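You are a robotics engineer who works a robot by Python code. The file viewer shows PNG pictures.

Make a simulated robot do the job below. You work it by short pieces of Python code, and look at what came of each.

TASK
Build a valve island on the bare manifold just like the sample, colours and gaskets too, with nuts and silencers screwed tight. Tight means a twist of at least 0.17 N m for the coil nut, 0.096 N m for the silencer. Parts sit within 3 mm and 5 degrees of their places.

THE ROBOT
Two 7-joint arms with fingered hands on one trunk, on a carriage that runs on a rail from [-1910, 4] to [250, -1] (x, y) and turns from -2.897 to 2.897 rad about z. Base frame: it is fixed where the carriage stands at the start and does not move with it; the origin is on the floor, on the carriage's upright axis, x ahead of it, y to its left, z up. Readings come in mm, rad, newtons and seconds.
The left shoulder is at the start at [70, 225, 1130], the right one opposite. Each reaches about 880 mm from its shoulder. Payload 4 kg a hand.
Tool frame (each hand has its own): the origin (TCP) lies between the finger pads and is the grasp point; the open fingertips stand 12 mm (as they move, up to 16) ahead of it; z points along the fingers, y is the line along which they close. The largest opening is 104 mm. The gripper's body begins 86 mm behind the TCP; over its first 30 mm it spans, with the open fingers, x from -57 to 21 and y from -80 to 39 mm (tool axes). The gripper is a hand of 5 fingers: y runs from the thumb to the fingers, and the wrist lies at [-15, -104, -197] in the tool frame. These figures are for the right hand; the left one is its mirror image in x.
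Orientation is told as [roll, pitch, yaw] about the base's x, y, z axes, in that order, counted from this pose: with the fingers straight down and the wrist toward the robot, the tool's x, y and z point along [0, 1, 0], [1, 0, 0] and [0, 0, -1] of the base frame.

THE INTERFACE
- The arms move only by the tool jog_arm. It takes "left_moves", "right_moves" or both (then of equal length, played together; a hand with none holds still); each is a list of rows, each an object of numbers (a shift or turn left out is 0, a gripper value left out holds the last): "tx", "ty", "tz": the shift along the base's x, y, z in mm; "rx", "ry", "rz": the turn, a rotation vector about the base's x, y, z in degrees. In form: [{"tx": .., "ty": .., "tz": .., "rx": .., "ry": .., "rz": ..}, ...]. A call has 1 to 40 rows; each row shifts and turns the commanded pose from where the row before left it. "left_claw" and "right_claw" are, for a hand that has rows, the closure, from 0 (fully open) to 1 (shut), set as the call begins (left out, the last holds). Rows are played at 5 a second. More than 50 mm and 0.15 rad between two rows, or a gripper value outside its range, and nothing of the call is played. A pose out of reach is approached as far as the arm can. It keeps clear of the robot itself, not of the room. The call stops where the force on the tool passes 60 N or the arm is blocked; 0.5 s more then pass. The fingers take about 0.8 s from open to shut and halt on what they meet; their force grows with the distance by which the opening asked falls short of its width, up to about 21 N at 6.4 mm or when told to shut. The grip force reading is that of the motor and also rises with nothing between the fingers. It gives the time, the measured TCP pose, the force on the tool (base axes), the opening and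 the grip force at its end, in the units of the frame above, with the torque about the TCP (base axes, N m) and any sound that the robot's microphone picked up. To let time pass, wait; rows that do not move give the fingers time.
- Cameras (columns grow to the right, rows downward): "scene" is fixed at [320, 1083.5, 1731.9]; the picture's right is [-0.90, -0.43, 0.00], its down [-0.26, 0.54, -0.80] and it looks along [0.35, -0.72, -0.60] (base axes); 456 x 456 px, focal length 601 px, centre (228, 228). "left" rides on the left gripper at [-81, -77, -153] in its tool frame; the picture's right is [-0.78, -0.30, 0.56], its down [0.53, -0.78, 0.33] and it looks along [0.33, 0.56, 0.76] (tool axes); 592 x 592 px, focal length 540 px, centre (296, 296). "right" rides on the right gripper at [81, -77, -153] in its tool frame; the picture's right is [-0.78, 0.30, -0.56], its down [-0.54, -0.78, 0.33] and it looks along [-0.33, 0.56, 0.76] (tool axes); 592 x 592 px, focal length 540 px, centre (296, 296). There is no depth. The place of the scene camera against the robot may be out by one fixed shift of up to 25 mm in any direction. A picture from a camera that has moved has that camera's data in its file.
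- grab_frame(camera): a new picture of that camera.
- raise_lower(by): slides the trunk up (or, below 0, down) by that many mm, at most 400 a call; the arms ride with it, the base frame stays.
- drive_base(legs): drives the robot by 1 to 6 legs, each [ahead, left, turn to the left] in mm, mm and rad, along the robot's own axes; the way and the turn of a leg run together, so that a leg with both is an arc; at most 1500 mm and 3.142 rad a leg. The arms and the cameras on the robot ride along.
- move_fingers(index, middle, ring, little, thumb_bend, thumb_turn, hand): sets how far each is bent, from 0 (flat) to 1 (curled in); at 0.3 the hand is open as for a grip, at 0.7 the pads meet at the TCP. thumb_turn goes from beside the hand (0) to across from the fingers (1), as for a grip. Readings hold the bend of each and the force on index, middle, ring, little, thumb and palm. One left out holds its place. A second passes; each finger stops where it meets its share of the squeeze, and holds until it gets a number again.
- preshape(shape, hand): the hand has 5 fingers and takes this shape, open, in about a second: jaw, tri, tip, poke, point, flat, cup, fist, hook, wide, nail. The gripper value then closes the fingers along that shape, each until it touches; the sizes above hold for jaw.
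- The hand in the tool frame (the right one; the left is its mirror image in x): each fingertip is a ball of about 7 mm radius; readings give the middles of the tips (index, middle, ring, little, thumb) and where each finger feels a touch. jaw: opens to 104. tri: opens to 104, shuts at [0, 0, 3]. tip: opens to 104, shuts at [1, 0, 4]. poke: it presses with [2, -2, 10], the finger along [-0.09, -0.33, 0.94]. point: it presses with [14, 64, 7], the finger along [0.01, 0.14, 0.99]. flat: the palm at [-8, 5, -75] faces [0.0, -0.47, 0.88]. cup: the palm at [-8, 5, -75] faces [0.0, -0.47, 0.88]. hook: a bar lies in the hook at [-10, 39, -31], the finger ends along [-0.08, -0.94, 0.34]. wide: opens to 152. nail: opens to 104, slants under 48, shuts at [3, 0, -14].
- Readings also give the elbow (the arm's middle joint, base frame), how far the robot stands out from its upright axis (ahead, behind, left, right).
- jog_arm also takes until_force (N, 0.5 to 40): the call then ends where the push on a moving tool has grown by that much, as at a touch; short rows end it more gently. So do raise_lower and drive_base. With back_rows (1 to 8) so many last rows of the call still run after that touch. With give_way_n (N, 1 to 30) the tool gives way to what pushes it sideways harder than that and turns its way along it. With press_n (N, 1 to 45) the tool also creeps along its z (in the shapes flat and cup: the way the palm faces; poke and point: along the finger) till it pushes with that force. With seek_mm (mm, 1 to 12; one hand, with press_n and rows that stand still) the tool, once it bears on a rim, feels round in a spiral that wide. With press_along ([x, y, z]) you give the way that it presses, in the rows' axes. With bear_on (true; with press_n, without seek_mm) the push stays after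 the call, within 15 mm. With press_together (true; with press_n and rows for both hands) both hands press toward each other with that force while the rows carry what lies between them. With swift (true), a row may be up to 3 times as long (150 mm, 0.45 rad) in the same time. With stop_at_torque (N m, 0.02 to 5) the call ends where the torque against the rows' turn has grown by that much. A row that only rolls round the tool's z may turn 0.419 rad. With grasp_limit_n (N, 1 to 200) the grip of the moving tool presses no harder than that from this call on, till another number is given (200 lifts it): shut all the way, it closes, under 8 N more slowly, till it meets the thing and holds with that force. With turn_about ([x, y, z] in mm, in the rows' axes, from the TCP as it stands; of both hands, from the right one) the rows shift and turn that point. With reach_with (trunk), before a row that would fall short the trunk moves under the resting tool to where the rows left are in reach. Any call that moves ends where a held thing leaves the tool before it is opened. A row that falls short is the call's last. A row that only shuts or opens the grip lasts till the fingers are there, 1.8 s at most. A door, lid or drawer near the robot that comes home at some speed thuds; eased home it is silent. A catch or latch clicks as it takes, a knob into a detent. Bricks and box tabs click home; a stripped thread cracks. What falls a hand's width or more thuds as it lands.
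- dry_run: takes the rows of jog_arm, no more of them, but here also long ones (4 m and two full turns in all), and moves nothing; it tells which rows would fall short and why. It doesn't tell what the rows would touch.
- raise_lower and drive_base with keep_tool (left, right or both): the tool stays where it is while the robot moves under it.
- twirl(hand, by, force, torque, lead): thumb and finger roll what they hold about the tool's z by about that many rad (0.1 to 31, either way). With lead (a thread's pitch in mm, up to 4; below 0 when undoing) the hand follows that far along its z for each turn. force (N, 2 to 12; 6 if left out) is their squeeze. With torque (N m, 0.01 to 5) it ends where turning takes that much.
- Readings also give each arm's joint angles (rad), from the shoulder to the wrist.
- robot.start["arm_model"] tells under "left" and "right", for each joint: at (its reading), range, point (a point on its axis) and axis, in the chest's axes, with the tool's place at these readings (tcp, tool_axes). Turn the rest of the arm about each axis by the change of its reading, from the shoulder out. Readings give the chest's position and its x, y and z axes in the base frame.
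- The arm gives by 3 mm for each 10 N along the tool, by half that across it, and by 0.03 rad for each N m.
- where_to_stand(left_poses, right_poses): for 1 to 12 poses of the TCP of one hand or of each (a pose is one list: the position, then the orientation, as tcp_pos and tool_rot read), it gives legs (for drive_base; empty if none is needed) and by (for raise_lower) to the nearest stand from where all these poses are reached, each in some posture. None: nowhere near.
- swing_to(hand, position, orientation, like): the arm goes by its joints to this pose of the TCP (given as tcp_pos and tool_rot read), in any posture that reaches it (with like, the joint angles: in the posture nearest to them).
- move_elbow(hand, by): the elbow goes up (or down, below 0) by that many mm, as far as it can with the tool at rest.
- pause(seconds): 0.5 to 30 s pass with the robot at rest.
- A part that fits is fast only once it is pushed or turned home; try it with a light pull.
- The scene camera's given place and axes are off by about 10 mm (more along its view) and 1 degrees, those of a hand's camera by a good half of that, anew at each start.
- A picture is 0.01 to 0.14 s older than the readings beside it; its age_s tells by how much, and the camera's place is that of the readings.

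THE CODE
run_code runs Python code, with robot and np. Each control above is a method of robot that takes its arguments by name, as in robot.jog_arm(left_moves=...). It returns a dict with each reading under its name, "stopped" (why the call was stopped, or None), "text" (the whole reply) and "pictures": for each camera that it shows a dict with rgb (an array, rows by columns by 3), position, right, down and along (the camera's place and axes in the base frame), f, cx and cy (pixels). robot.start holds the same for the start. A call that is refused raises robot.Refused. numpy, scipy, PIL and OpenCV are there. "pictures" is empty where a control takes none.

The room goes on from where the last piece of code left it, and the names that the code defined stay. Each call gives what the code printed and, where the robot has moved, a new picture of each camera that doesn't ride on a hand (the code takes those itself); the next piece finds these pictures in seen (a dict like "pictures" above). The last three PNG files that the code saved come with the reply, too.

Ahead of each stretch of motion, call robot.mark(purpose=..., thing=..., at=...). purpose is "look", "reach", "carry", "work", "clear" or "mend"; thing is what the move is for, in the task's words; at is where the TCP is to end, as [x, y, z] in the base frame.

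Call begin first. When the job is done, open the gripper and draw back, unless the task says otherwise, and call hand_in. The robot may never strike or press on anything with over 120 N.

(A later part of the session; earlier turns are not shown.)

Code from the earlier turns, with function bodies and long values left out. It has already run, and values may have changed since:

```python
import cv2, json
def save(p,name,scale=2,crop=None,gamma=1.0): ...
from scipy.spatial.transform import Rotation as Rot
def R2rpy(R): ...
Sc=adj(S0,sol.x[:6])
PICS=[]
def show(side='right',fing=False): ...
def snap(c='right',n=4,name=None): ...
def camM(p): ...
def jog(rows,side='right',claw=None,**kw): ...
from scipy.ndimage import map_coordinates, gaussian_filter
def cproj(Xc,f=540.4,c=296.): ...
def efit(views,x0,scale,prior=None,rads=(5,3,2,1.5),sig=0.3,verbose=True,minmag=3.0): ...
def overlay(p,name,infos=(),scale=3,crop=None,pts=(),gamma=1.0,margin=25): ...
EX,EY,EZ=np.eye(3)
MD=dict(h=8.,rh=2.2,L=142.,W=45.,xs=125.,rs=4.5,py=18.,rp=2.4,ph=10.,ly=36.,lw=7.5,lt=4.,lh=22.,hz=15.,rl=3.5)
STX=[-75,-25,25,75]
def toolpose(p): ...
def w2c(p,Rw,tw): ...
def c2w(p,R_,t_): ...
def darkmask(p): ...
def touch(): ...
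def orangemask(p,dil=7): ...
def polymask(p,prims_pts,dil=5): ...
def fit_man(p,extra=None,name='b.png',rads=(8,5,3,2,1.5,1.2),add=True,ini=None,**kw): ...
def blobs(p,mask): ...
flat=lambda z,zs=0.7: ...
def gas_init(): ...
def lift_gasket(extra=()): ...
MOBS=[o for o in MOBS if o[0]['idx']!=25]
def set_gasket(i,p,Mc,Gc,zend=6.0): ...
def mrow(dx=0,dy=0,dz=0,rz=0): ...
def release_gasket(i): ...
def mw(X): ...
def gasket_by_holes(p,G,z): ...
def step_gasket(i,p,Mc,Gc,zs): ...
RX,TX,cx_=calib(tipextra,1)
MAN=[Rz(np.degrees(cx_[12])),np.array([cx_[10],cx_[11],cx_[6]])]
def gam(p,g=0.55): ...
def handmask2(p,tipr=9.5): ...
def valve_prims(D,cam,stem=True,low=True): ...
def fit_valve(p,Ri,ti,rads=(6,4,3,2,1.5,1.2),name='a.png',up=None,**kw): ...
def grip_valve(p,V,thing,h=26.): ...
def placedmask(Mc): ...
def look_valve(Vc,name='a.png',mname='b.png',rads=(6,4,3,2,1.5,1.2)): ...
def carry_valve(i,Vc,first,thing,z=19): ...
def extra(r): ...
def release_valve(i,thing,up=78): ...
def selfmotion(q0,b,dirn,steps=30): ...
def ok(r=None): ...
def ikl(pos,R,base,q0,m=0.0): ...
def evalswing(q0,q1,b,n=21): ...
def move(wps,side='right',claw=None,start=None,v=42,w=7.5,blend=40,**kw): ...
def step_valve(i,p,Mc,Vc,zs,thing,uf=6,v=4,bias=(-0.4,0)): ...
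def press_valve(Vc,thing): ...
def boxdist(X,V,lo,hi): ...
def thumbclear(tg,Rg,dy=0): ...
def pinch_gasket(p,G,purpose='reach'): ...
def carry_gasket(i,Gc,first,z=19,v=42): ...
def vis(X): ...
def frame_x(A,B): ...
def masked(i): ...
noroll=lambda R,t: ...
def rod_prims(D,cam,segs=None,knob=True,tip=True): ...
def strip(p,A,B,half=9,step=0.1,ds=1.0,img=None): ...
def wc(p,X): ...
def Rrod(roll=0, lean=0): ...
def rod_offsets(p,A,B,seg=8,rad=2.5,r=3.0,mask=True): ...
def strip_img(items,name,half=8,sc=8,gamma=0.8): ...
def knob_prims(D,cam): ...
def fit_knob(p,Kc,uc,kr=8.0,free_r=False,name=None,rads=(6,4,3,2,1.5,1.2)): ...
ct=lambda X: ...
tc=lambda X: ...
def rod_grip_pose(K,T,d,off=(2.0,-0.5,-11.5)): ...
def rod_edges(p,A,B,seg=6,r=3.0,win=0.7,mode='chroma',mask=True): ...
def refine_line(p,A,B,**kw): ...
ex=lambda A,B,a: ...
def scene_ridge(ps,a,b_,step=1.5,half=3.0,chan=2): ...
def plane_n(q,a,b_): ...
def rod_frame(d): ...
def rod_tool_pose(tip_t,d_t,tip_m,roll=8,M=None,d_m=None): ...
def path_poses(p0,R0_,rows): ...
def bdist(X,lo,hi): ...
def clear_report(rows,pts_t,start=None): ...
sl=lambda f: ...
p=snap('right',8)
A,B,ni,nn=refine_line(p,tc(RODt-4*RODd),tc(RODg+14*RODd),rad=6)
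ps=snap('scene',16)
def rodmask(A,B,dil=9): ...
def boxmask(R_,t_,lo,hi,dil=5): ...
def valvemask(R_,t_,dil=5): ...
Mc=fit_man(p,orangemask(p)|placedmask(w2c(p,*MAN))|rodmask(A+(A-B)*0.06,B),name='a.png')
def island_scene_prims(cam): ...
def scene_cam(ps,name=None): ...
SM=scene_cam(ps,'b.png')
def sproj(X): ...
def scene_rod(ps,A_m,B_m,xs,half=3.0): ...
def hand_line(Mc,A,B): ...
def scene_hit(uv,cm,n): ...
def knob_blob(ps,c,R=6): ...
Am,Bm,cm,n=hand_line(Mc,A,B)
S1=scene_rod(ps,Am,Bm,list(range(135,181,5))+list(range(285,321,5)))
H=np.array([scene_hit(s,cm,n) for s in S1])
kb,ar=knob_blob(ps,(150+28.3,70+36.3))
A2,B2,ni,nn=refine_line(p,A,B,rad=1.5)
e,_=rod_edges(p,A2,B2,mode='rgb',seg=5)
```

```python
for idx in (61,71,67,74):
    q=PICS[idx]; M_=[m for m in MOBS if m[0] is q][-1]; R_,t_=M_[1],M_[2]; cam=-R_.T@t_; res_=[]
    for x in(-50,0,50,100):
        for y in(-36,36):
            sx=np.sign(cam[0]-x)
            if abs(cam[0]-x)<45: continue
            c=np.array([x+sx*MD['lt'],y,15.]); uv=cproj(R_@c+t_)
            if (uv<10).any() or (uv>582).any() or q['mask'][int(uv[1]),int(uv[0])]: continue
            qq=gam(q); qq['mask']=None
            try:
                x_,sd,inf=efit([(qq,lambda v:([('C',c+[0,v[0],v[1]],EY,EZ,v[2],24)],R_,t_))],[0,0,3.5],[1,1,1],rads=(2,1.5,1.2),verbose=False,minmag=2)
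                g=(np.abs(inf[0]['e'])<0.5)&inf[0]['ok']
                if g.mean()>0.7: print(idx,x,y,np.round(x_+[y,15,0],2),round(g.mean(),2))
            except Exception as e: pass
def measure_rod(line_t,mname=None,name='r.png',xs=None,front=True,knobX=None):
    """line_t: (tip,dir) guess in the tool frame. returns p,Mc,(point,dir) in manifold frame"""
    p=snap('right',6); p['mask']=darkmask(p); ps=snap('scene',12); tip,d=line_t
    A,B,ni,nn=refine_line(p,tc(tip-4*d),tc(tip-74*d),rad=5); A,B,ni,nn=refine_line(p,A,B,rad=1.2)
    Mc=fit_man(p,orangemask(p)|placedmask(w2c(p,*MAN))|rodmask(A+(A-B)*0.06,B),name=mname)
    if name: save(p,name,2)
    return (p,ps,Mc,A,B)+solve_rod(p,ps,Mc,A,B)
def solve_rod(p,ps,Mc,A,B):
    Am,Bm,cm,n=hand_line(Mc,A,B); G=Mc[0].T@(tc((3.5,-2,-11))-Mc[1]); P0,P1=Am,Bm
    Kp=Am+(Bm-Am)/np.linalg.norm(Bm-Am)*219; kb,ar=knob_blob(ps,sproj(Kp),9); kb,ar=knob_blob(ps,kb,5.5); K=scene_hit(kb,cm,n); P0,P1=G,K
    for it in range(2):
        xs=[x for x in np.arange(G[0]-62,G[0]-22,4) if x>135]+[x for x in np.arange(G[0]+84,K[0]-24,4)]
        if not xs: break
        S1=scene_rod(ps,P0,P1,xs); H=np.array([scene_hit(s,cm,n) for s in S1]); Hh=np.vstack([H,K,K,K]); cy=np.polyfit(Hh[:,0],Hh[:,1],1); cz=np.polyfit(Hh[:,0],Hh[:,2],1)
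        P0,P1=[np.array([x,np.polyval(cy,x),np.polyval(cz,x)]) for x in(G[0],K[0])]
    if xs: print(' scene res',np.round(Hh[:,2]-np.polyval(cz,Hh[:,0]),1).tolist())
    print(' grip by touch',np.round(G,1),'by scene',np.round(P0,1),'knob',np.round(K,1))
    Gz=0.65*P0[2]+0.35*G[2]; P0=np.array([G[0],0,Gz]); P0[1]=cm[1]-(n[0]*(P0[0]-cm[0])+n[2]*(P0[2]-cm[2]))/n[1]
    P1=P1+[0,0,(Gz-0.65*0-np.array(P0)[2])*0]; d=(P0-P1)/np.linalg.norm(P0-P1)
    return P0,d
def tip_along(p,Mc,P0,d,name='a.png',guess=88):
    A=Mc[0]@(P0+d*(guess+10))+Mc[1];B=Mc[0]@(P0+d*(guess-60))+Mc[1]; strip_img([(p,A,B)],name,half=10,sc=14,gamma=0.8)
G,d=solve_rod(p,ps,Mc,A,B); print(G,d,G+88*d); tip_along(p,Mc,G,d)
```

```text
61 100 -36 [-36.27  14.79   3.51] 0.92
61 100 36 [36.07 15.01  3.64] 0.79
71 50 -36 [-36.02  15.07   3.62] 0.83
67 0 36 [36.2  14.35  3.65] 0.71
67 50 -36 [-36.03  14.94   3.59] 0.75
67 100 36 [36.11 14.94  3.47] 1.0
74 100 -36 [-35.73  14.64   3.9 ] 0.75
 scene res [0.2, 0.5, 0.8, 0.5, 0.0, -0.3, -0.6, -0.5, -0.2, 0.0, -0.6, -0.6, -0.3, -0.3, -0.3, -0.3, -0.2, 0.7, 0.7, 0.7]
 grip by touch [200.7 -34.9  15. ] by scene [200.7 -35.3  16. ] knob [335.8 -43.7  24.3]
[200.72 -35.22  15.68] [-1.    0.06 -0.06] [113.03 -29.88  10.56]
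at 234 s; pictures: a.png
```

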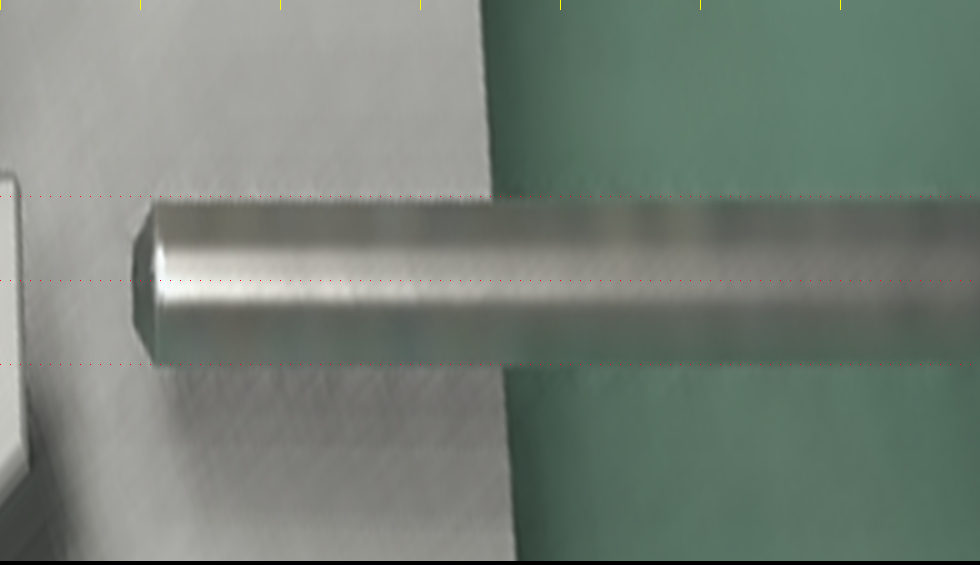

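```python
def rod_in_tool(Mc,P_,d):
    return ct(Mc[0]@P_+Mc[1]),RX@Mc[0]@d
def rod_wps(p,Mc,tip_m,d_m,targets,turn=1.0):
    """targets: (tip, dir) in the manifold frame"""
    Rt,tt=toolpose(p); Mw=c2w(p,*Mc); tip_t,d_t=rod_in_tool(Mc,tip_m,d_m); out=[]
    for tg,dg in targets:
        a=Mw[0]@d_m; b_=Mw[0]@(np.array(dg,float)/np.linalg.norm(dg)); R=Rot.from_rotvec(np.cross(a,b_)*turn).as_matrix()@Rt
        out.append((Mw[0]@np.array(tg,float)+Mw[1]-R@tip_t,R))
    return (tt,Rt),out
RLEN=88.5; tip=G+RLEN*d; LT=rod_in_tool(Mc,tip,d); print(LT)
st,wps=rod_wps(p,Mc,tip,d,[((107,-36,15),(-1,0,0))]); print(wps[0][0],np.degrees(R2rpy(wps[0][1])))
robot.mark(purpose='carry',thing='tie rod',at=[float(v) for v in wps[-1][0]])
move(wps,start=st,v=3,w=1.2,blend=3,until_force=3)
p,ps,Mc,A,B,G,d=measure_rod(LT); tip=G+RLEN*d; print('tip',tip,'dir',np.degrees(d[1:]),rod_in_tool(Mc,tip,d)); tip_along(p,Mc,G,d)
```

```text
(array([ 91.52,  -8.73, -16.41]), array([ 1.  , -0.07, -0.05]))
[1052.96 -335.66  894.99] [-3.69  7.44 65.66]
t=235.1 stop=None pos=[1052.3, -336.9, 895.9] rpy=[-4.07, 7.28, 65.32] F=[-0.3, -0.1, -1.0] T=[-0.01, 0.0, 0.02] w=0.9 gf=15.3
   q [0.326, 1.253, 0.452, 0.543, 1.246, -1.536, -1.45] elbow [718.0, -301.2, 1088.0] miss [-0.66 -1.24  0.91]
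  view 88 n 64 / 538 med 0.094 inl 0.86
 manifold pos=[877.54, -234.6, 890.72] yaw=-19.96 up=[-0.07, -0.0] [0.02 0.1  0.24] [0.1  0.08 0.03]
 scene res [0.6, 0.2, 0.0, -0.2, -0.4, -0.4, -0.1, 0.4, 0.2, -0.5, -0.4, -0.3, -0.2, -0.0, 0.0, -0.0, -0.0, 0.4, 0.4, 0.4]
 grip by touch [195.9 -36.6  15.7] by scene [195.9 -36.9  16.5] knob [334.2 -37.8  16.8]
tip [107.45 -36.18  16.14] dir [ 0.38 -0.07] (array([ 91.55,  -8.87, -16.66]), array([ 1.  , -0.08, -0.06]))
at 235 s; pictures: scene, r.png, a.png
```

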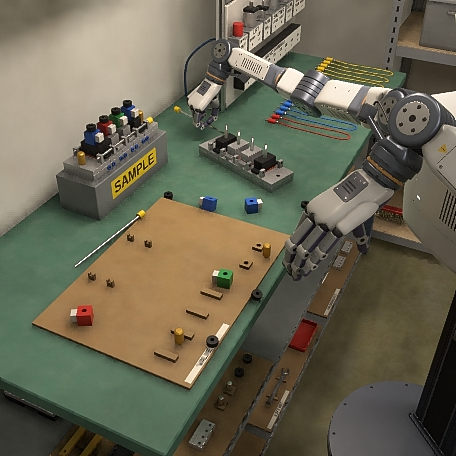

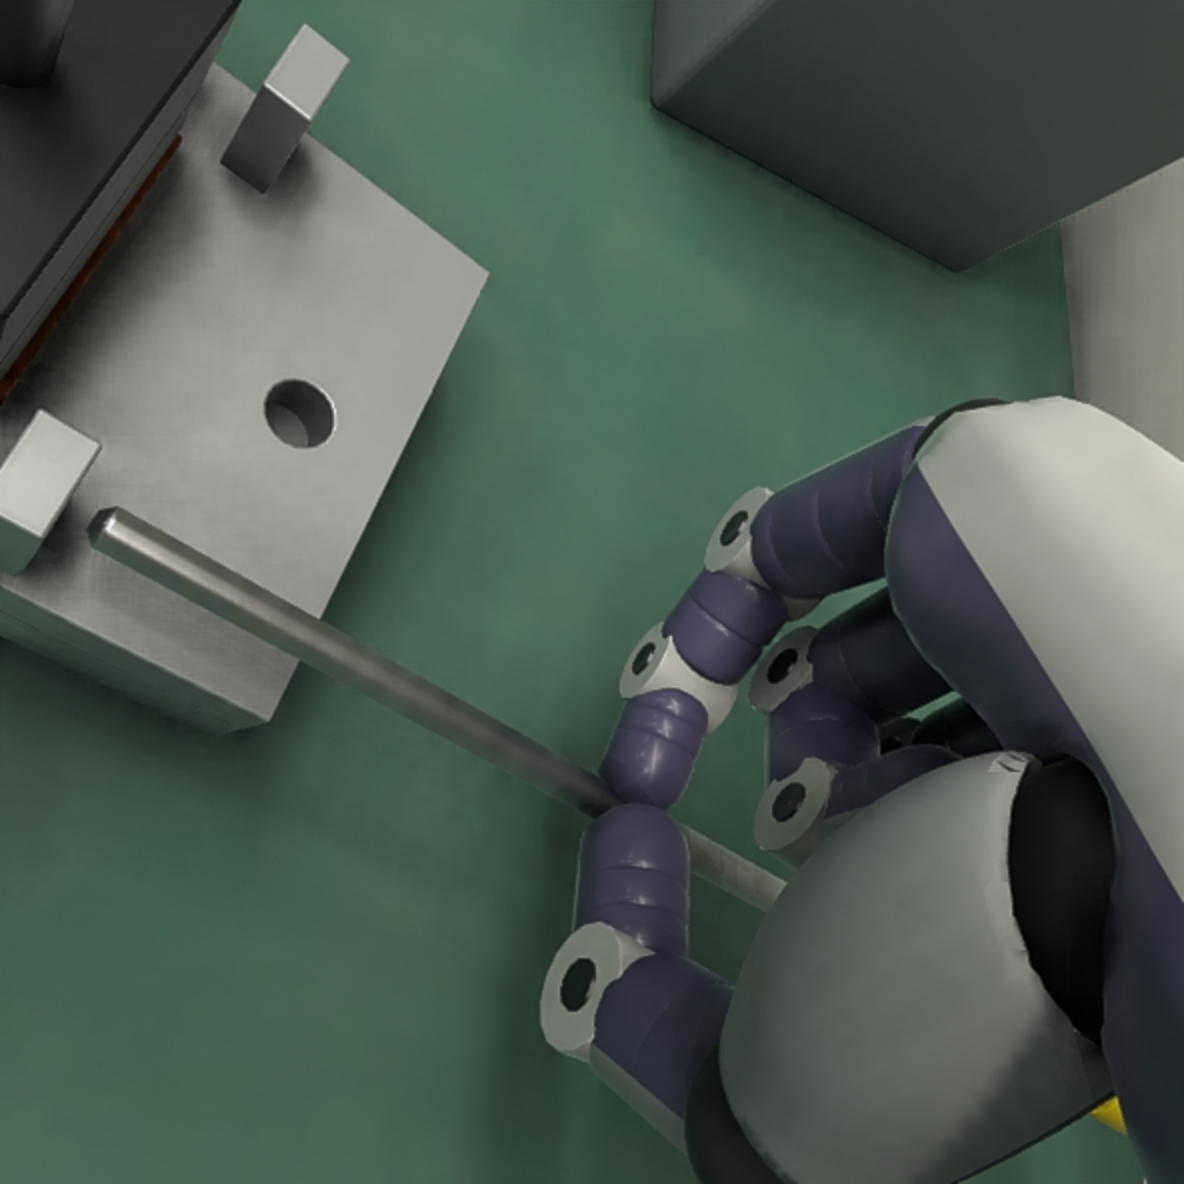

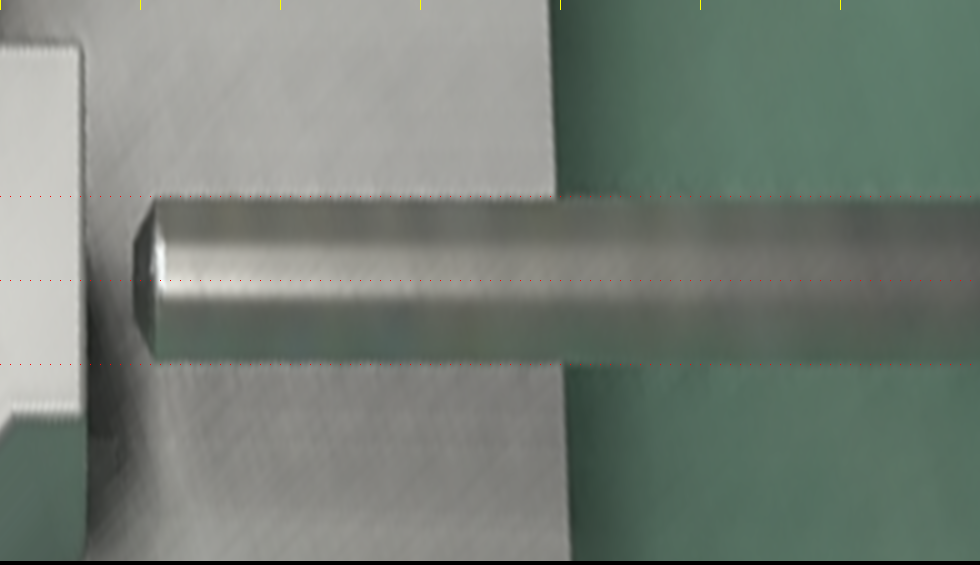

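```python
LT=rod_in_tool(Mc,tip,d)
st,wps=rod_wps(p,Mc,tip,d,[((105,-36,15.2),(-1,0,0)),((94,-36,15.2),(-1,0,0))])
robot.mark(purpose='work',thing='tie rod',at=[float(v) for v in mw((122,-36,4))])
r=move(wps,start=st,v=1.5,w=1.0,blend=1,until_force=3)
def measure_rod(line_t,mname=None,name='r.png',span=(4,74)):
    p=snap('right',6); p['mask']=darkmask(p); ps=snap('scene',12); tip,d=line_t
    Mi=w2c(p,*MAN); m0=p['mask']; p['mask']=m0|np.any([boxmask(*Mi,(x-4,y-7,0),(x+4,y+7,21.5),7) for x in(-100,-50,0,50,100) for y in(-36,36)],0)
    A,B,ni,nn=refine_line(p,tc(tip-span[0]*d),tc(tip-span[1]*d),rad=4,seg=6); A,B,ni,nn=refine_line(p,A,B,rad=1.2,seg=6); p['mask']=m0; print(' line',ni,'/',nn)
    Mc=fit_man(p,orangemask(p)|placedmask(Mi)|rodmask(A+(A-B)*0.06,B),name=mname)
    if name: save(p,name,2)
    return (p,ps,Mc,A,B)+solve_rod(p,ps,Mc,A,B)
p,ps,Mc,A,B,G,d=measure_rod(LT); tip=G+RLEN*d; print('tip',tip,'dir',np.degrees(d[1:]),rod_in_tool(Mc,tip,d)); tip_along(p,Mc,G,d); touch()
```

```text
t=237.6 stop=None pos=[1041.5, -330.5, 893.3] rpy=[-4.01, 7.16, 65.83] F=[-1.0, -0.3, -0.7] T=[0.01, 0.02, 0.01] w=0.9 gf=15.0
   q [0.119, 1.213, 0.634, 0.698, 1.257, -1.557, -1.382] elbow [703.9, -314.3, 1070.4] miss [ 0.56  1.29 -1.41]
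 line 9 / 9
  view 90 n 73 / 538 med 0.214 inl 0.79
 manifold pos=[878.33, -233.74, 890.98] yaw=-20.00 up=[-0.03, -0.18] [0.03 0.11 0.22] [0.09 0.08 0.04]
 scene res [1.2, 0.4, 0.2, -0.2, -0.5, -0.6, -0.4, -0.4, -0.4, -0.4, -0.3, -0.2, -0.2, 0.6, 0.6, 0.6]
 grip by touch [182.  -35.4  13.7] by scene [182.  -35.7  14.7] knob [317.7 -35.1  14. ]
tip [ 93.5  -36.    15.08] dir [-0.28  0.44] (array([ 91.47,  -9.26, -17.56]), array([ 0.99, -0.08, -0.07]))
  touch [[4.2, 0.6, -10.8], None, None, None, [3.7, -3.4, -11.0]]
at 238 s; pictures: scene, r.png, a.png
```

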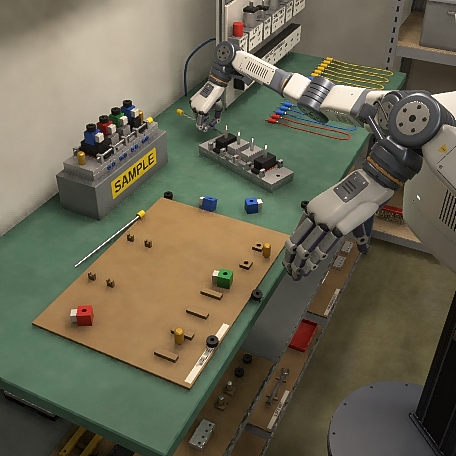

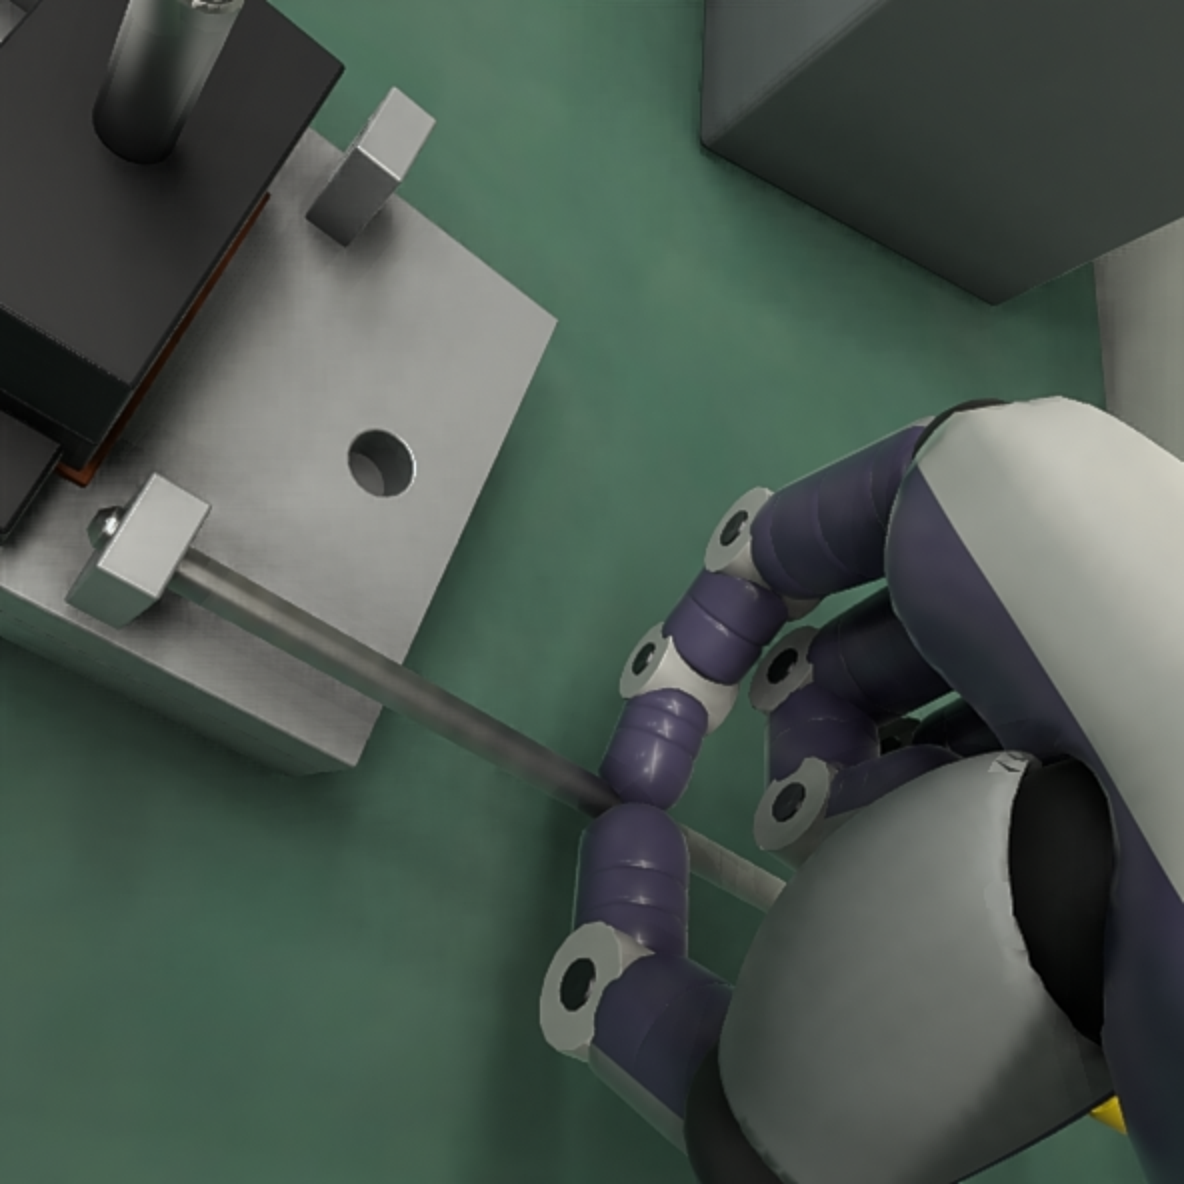

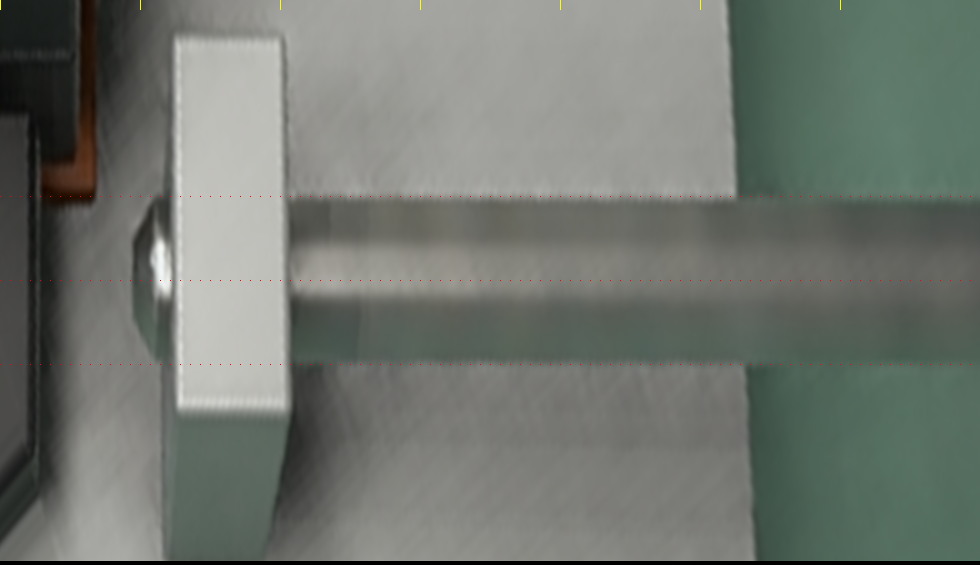

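```python
def feed(X,Y,v=4,uf=3,z=15.0,slow=None):
    global p,ps,Mc,A,B,G,d,tip,LT
    LT=rod_in_tool(Mc,tip,d); x0=tip[0]
    st,wps=rod_wps(p,Mc,tip,d,[((x0+(X-x0)*0.12,Y,z),(-1,0,0)),((X,Y,z),(-1,0,0))],turn=0.5)
    r=move(wps,start=st,v=v,w=1.0,blend=v*0.8,until_force=uf)
    p,ps,Mc,A,B,G,d=measure_rod(LT,span=(max(4,RLEN-95),RLEN-14)); tip=G+RLEN*d; print('tip',tip,'dir',np.degrees(d[1:])); touch()
feed(57,-36); tip_along(p,Mc,G,d)
```

```text
t=240.1 stop=None pos=[1007.1, -319.6, 893.3] rpy=[-4.01, 7.16, 65.83] F=[0.0, 0.0, -0.3] T=[0.07, 0.03, 0.02] w=0.9 gf=15.5
   q [-0.147, 1.098, 0.902, 1.0, 1.237, -1.616, -1.248] elbow [667.7, -330.8, 1033.0] miss [ 0.05 -1.42 -0.6 ]
 line 7 / 8
  view 92 n 98 / 538 med 0.171 inl 0.89
 manifold pos=[877.26, -234.5, 890.27] yaw=-20.09 up=[-0.04, 0.0] [0.02 0.06 0.12] [0.06 0.05 0.03]
 scene res [0.1, 0.0, -0.1, -0.1, -0.1, 0.0, 0.2, -0.0, -0.0, -0.0]
 grip by touch [146.2 -35.1  13.8] by scene [146.2 -34.9  13.3] knob [280.9 -34.9  16.3]
tip [ 57.72 -34.93  11.62] dir [-0.   -1.21]
  touch [[2.5, 0.7, -10.4], None, None, None, [4.3, -3.8, -10.8]]
at 240 s; pictures: scene, r.png, a.png
```

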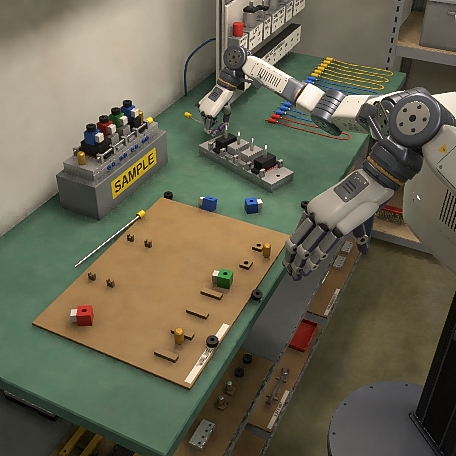

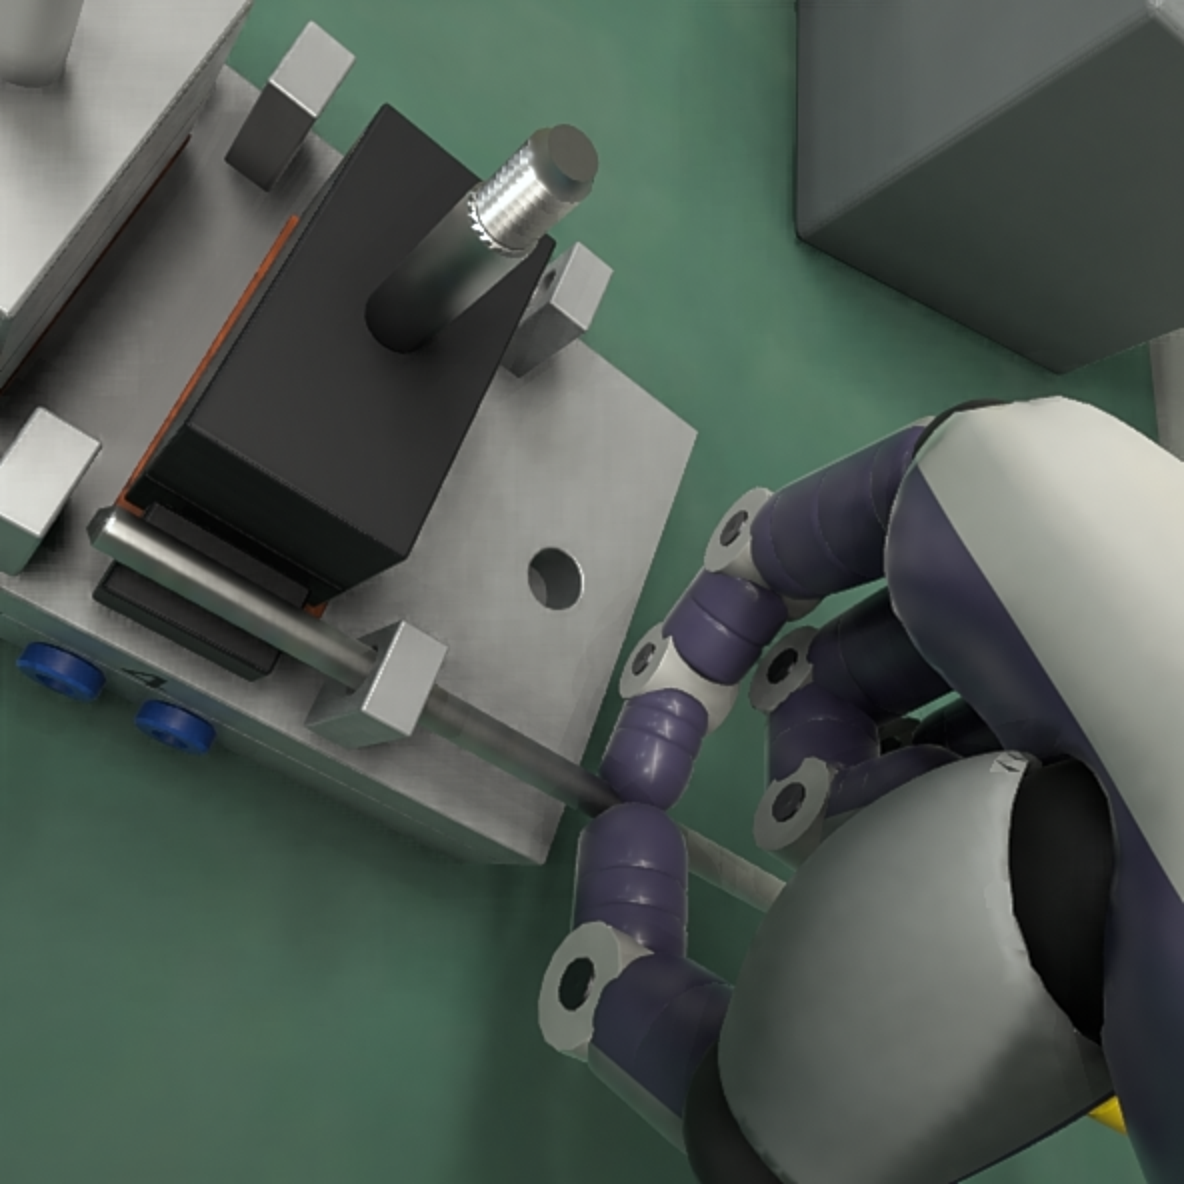

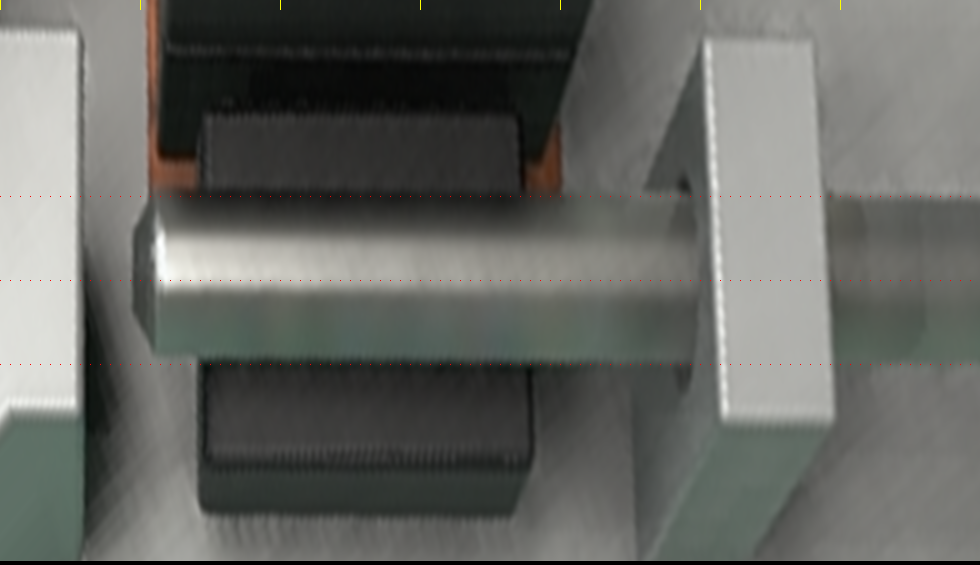

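```python
solve_free=solve_rod
def solve_rod(p,ps,Mc,A,B):
    Am,Bm,cm,n=hand_line(Mc,A,B); G=Mc[0].T@(tc((3.5,-2,-11))-Mc[1])
    if G[0]-RLEN>96: return solve_free(p,ps,Mc,A,B)
    onp=lambda x,z:np.array([x,cm[1]-(n[0]*(x-cm[0])+n[2]*(z-cm[2]))/n[1],z])
    Kp=onp(G[0]-RLEN+223,15.); kb,ar=knob_blob(ps,sproj(Kp),8); kb,ar=knob_blob(ps,kb,5.5); K=scene_hit(kb,cm,n)
    zk=K[2]-0.5 if ar>22 else 14.8+(G[2]+0.6-14.8)*(K[0]-100)/max(G[0]-100,60)
    P0=onp(100,14.8); P1=onp(K[0],zk); d=(P0-P1)/np.linalg.norm(P0-P1); print(' grip by touch',np.round(G,1),'knob',np.round(K,1),round(ar,1))
    return P0+d*(G[0]-100)/d[0],d
G,d=solve_rod(p,ps,Mc,A,B); tip=G+RLEN*d; print(tip,np.degrees(d[1:]))
feed(46,-36,v=1.5)
```

```text
grip by touch [146.2 -35.1  13.8] knob [280.9 -34.9  16.3] 23.4
[ 57.7  -35.88  14.56] [-0.29 -0.33]
t=242.2 stop=None pos=[995.1, -314.1, 894.8] rpy=[-4.01, 7.16, 65.83] F=[0.2, 0.4, -0.4] T=[0.05, 0.01, 0.01] w=0.9 gf=14.7
   q [-0.187, 1.061, 0.953, 1.08, 1.223, -1.639, -1.215] elbow [659.1, -334.8, 1026.8] miss [-0.42  1.01  1.39]
 line 5 / 5
  view 94 n 82 / 538 med 0.236 inl 0.84
 manifold pos=[877.32, -234.19, 891.25] yaw=-20.02 up=[0.03, -0.13] [0.04 0.08 0.14] [0.07 0.06 0.03]
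 grip by touch [134.2 -35.1  14.9] knob [267.7 -33.8  17.6] 22.0
tip [ 45.67 -36.02  14.16] dir [-0.63 -0.67]
  touch [[3.5, 0.2, -9.1], None, None, None, [3.4, -3.9, -10.0]]
at 242 s; pictures: scene, r.png
```

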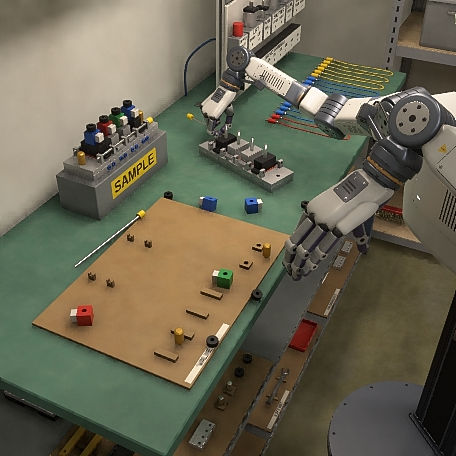

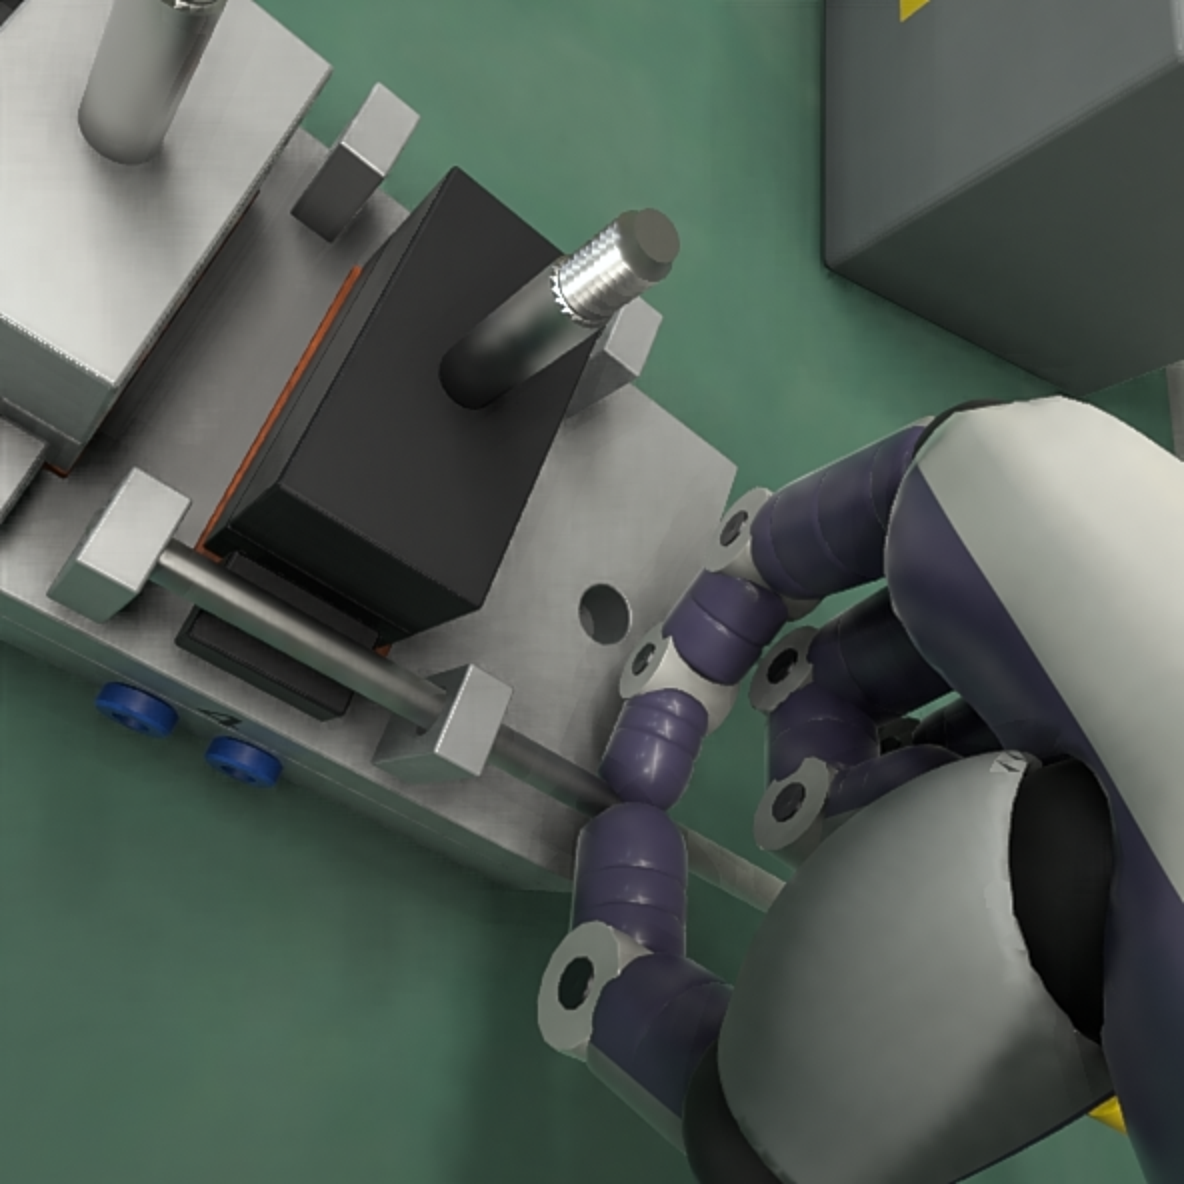

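```python
def hand_on_line(p,Mc,targets,R=None,gp=(3.5,-2,-11)):
    """tool poses that put the pinch point at the targets (manifold frame)"""
    Rt,tt=toolpose(p); Mw=c2w(p,*Mc); R=Rt if R is None else R
    return (tt,Rt),[(Mw[0]@np.array(t,float)+Mw[1]-R@np.array(gp),R) for t in targets]
def look_man(name='r.png',Y=-36,mname=None):
    p=snap('right',4); p['mask']=darkmask(p); Mi=w2c(p,*MAN); m=orangemask(p)|placedmask(Mi)
    for y in RODS: m|=boxmask(*Mi,(-110,y-4,11),(250,y+4,19),7)
    a=p['rgb']; m|=cv2.dilate(((a[...,0]-a[...,2])>0.45*(a[...,0]+10)).astype(np.uint8),np.ones((9,9)))>0
    Mc=fit_man(p,m,name=mname)
    if name: save(p,name,2)
    G=Mc[0].T@(tc((3.5,-2,-11))-Mc[1]); print(' pinch point in manifold',np.round(G,2)); return p,Mc,G
RODS=[-36]
st,wps=hand_on_line(p,Mc,[(131,-35.8,14.3),(118,-35.8,14.3)])
r=move(wps,start=st,v=4,blend=3,until_force=3)
p,Mc,G=look_man(name=None); TIPX=G[0]-RLEN; print('tip X',TIPX)
st,wps=hand_on_line(p,Mc,[(196,-35.8,12.6)])
robot.mark(purpose='reach',thing='tie rod',at=[float(v) for v in wps[-1][0]])
r=jog([{}],claw=0.82); show()
r=move(wps,start=st,v=22,blend=14)
p,Mc,G=look_man()
```

```text
t=243.7 stop=None pos=[980.9, -309.6, 895.2] rpy=[-4.01, 7.16, 65.83] F=[-1.0, -0.1, 0.2] T=[0.04, 0.02, 0.01] w=0.9 gf=14.9
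   q [-0.229, 1.012, 1.007, 1.18, 1.211, -1.667, -1.175] elbow [646.6, -337.9, 1006.9] miss [ 0.83 -0.18  0.76]
  view 96 n 62 / 522 med 0.235 inl 0.89
 manifold pos=[877.83, -233.52, 891.82] yaw=-20.03 up=[0.12, -0.07] [0.04 0.06 0.12] [0.08 0.06 0.04]
 pinch point in manifold [118.04 -35.43  15.05]
tip X 29.54294054952814
t=245.1 stop=None pos=[981.1, -309.5, 895.4] rpy=[-4.07, 7.16, 65.83] F=[0.1, -0.4, 1.1] T=[-0.01, -0.01, -0.02] w=19.5 gf=0.1
t=246.5 stop=None pos=[1054.0, -337.9, 892.1] rpy=[-3.9, 7.05, 65.78] F=[0.1, -0.3, 0.8] T=[0.0, 0.0, -0.04] w=19.5 gf=0.1
   q [0.38, 1.264, 0.375, 0.489, 1.272, -1.522, -1.485] elbow [725.7, -298.0, 1091.4] miss [ 0.11 -2.45 -0.95]
  view 97 n 59 / 538 med 0.096 inl 0.88
 manifold pos=[878.0, -234.14, 891.95] yaw=-20.05 up=[-0.13, 0.05] [0.02 0.11 0.26] [0.1  0.09 0.04]
 pinch point in manifold [197.52 -37.41  10.19]
at 247 s; pictures: scene, r.png
```

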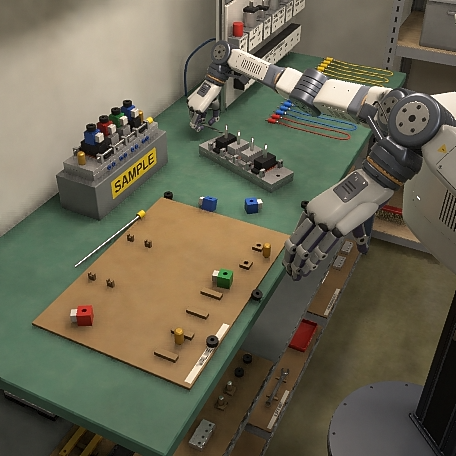

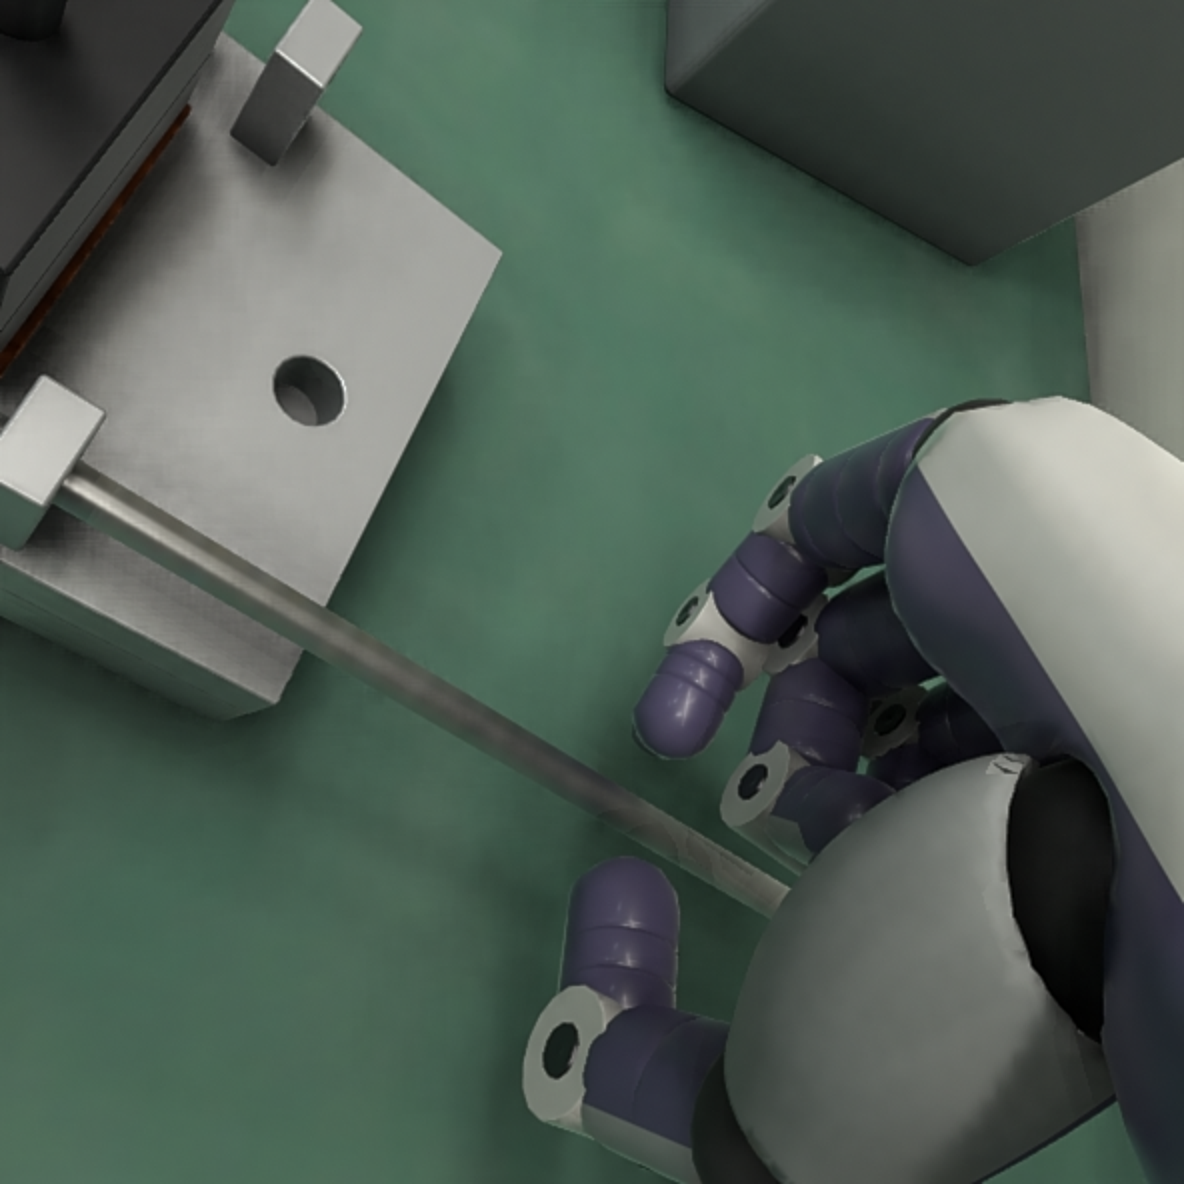

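```python
def rod_hanging(p,Mc,Y,tipX,x0=108,x1=185):
    m=lambda X:Mc[0]@np.array(X,float)+Mc[1]; ps=snap('scene',12)
    A,B,ni,nn=refine_line(p,m((x0,Y,14.3)),m((x1,Y,13)),rad=4,seg=6); A,B,ni,nn=refine_line(p,A,B,rad=1.2,seg=6)
    Am,Bm,cm,n=hand_line(Mc,A,B); onp=lambda x,z:np.array([x,cm[1]-(n[0]*(x-cm[0])+n[2]*(z-cm[2]))/n[1],z])
    kb,ar=knob_blob(ps,sproj(onp(tipX+222,12.)),8); kb,ar=knob_blob(ps,kb,5.5); K=scene_hit(kb,cm,n); P0=onp(103,14.3); P1=onp(K[0],K[2]-0.7)
    print(ni,nn,'at lug',np.round(P0,1),'knob',np.round(K,1),round(ar,1)); return lambda x:P0+(P1-P0)*(x-P0[0])/(P1[0]-P0[0])
f=rod_hanging(p,Mc,-36,TIPX); print(f(G[0]),G,f(4))
save(PICS[-1],'b.png',10,crop=(160,85,260,175))
```

```text
12 12 at lug [103.  -36.4  14.3] knob [262.3 -46.6  33.3] 0.7
[197.52 -42.31  25.16] [197.52 -37.41  10.19] [  4.   -30.2    2.92]
at 247 s; pictures: b.png
```

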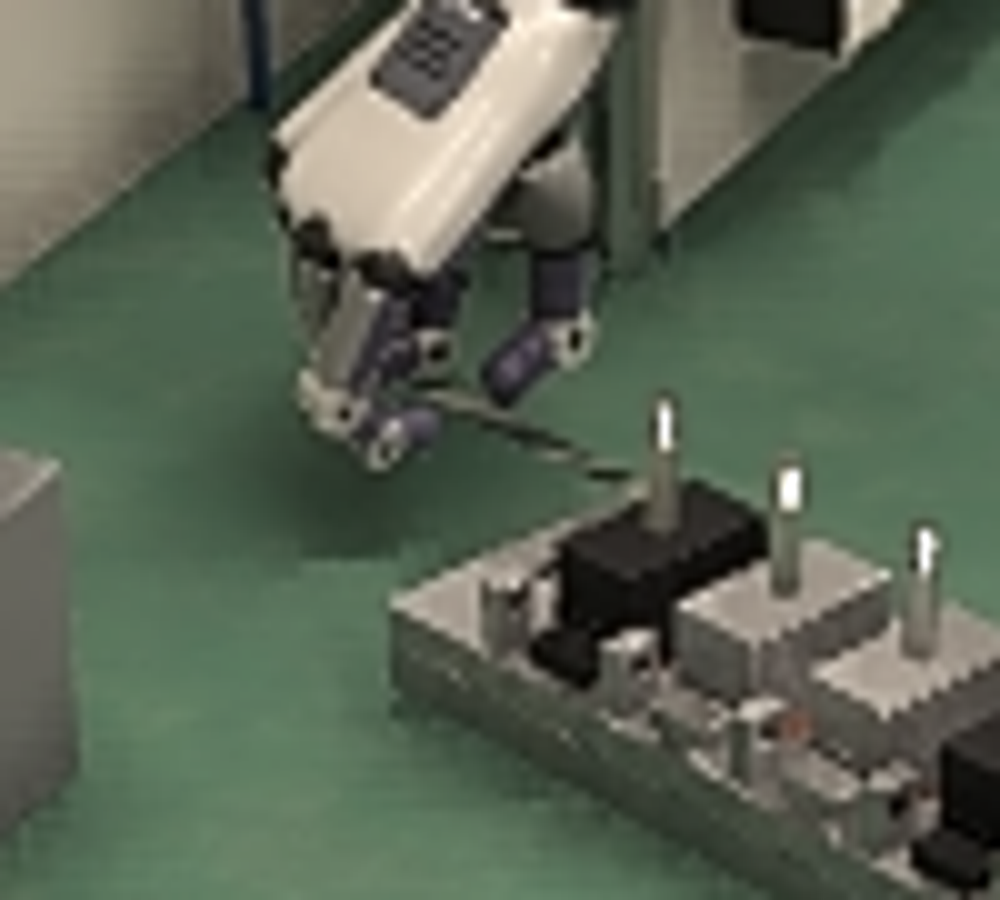

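```python
def rod_hanging(p,Mc,Y,x0=108,x1=185):
    m=lambda X:Mc[0]@np.array(X,float)+Mc[1]
    A,B,ni,nn=refine_line(p,m((x0,Y,14.3)),m((x1,Y,13)),rad=4,seg=6); A,B,ni,nn=refine_line(p,A,B,rad=1.2,seg=6)
    Am,Bm,cm,n=hand_line(Mc,A,B); return lambda x,z:np.array([x,cm[1]-(n[0]*(x-cm[0])+n[2]*(z-cm[2]))/n[1],z])
onp=rod_hanging(p,Mc,-36)
print(onp(103,14.3),[np.round(onp(G[0],z),2) for z in(14,13,12,11,10)],G)
ps=PICS[-1]; S1=scene_rod(ps,onp(103,14.3),onp(197,12),np.arange(140,196,4)); A,B=[Mc[0]@x+Mc[1] for x in(onp(103,14.3),onp(197,12))]; _,_,cm,n=hand_line(Mc,A,B)
print(np.round([scene_hit(s,cm,n) for s in S1],1).T)
```

```text
[103.  -36.4  14.3] [array([197.52, -38.46,  14.  ]), array([197.52, -38.12,  13.  ]), array([197.52, -37.77,  12.  ]), array([197.52, -37.43,  11.  ]), array([197.52, -37.08,  10.  ])] [197.52 -37.41  10.19]
[[139.6 143.8 148.  152.1 156.1 160.2 164.1 168.  171.8 175.7 179.7 183.6
  187.7 191.8]
 [-37.4 -37.2 -37.1 -37.  -37.  -37.  -37.1 -37.4 -37.6 -37.8 -37.9 -38.
  -38.  -37.9]
 [ 14.8  13.9  13.4  12.9  12.5  12.2  12.3  12.8  13.3  13.5  13.5  13.6
   13.2  12.9]]
at 247 s; pictures: none, as the robot has not moved
```

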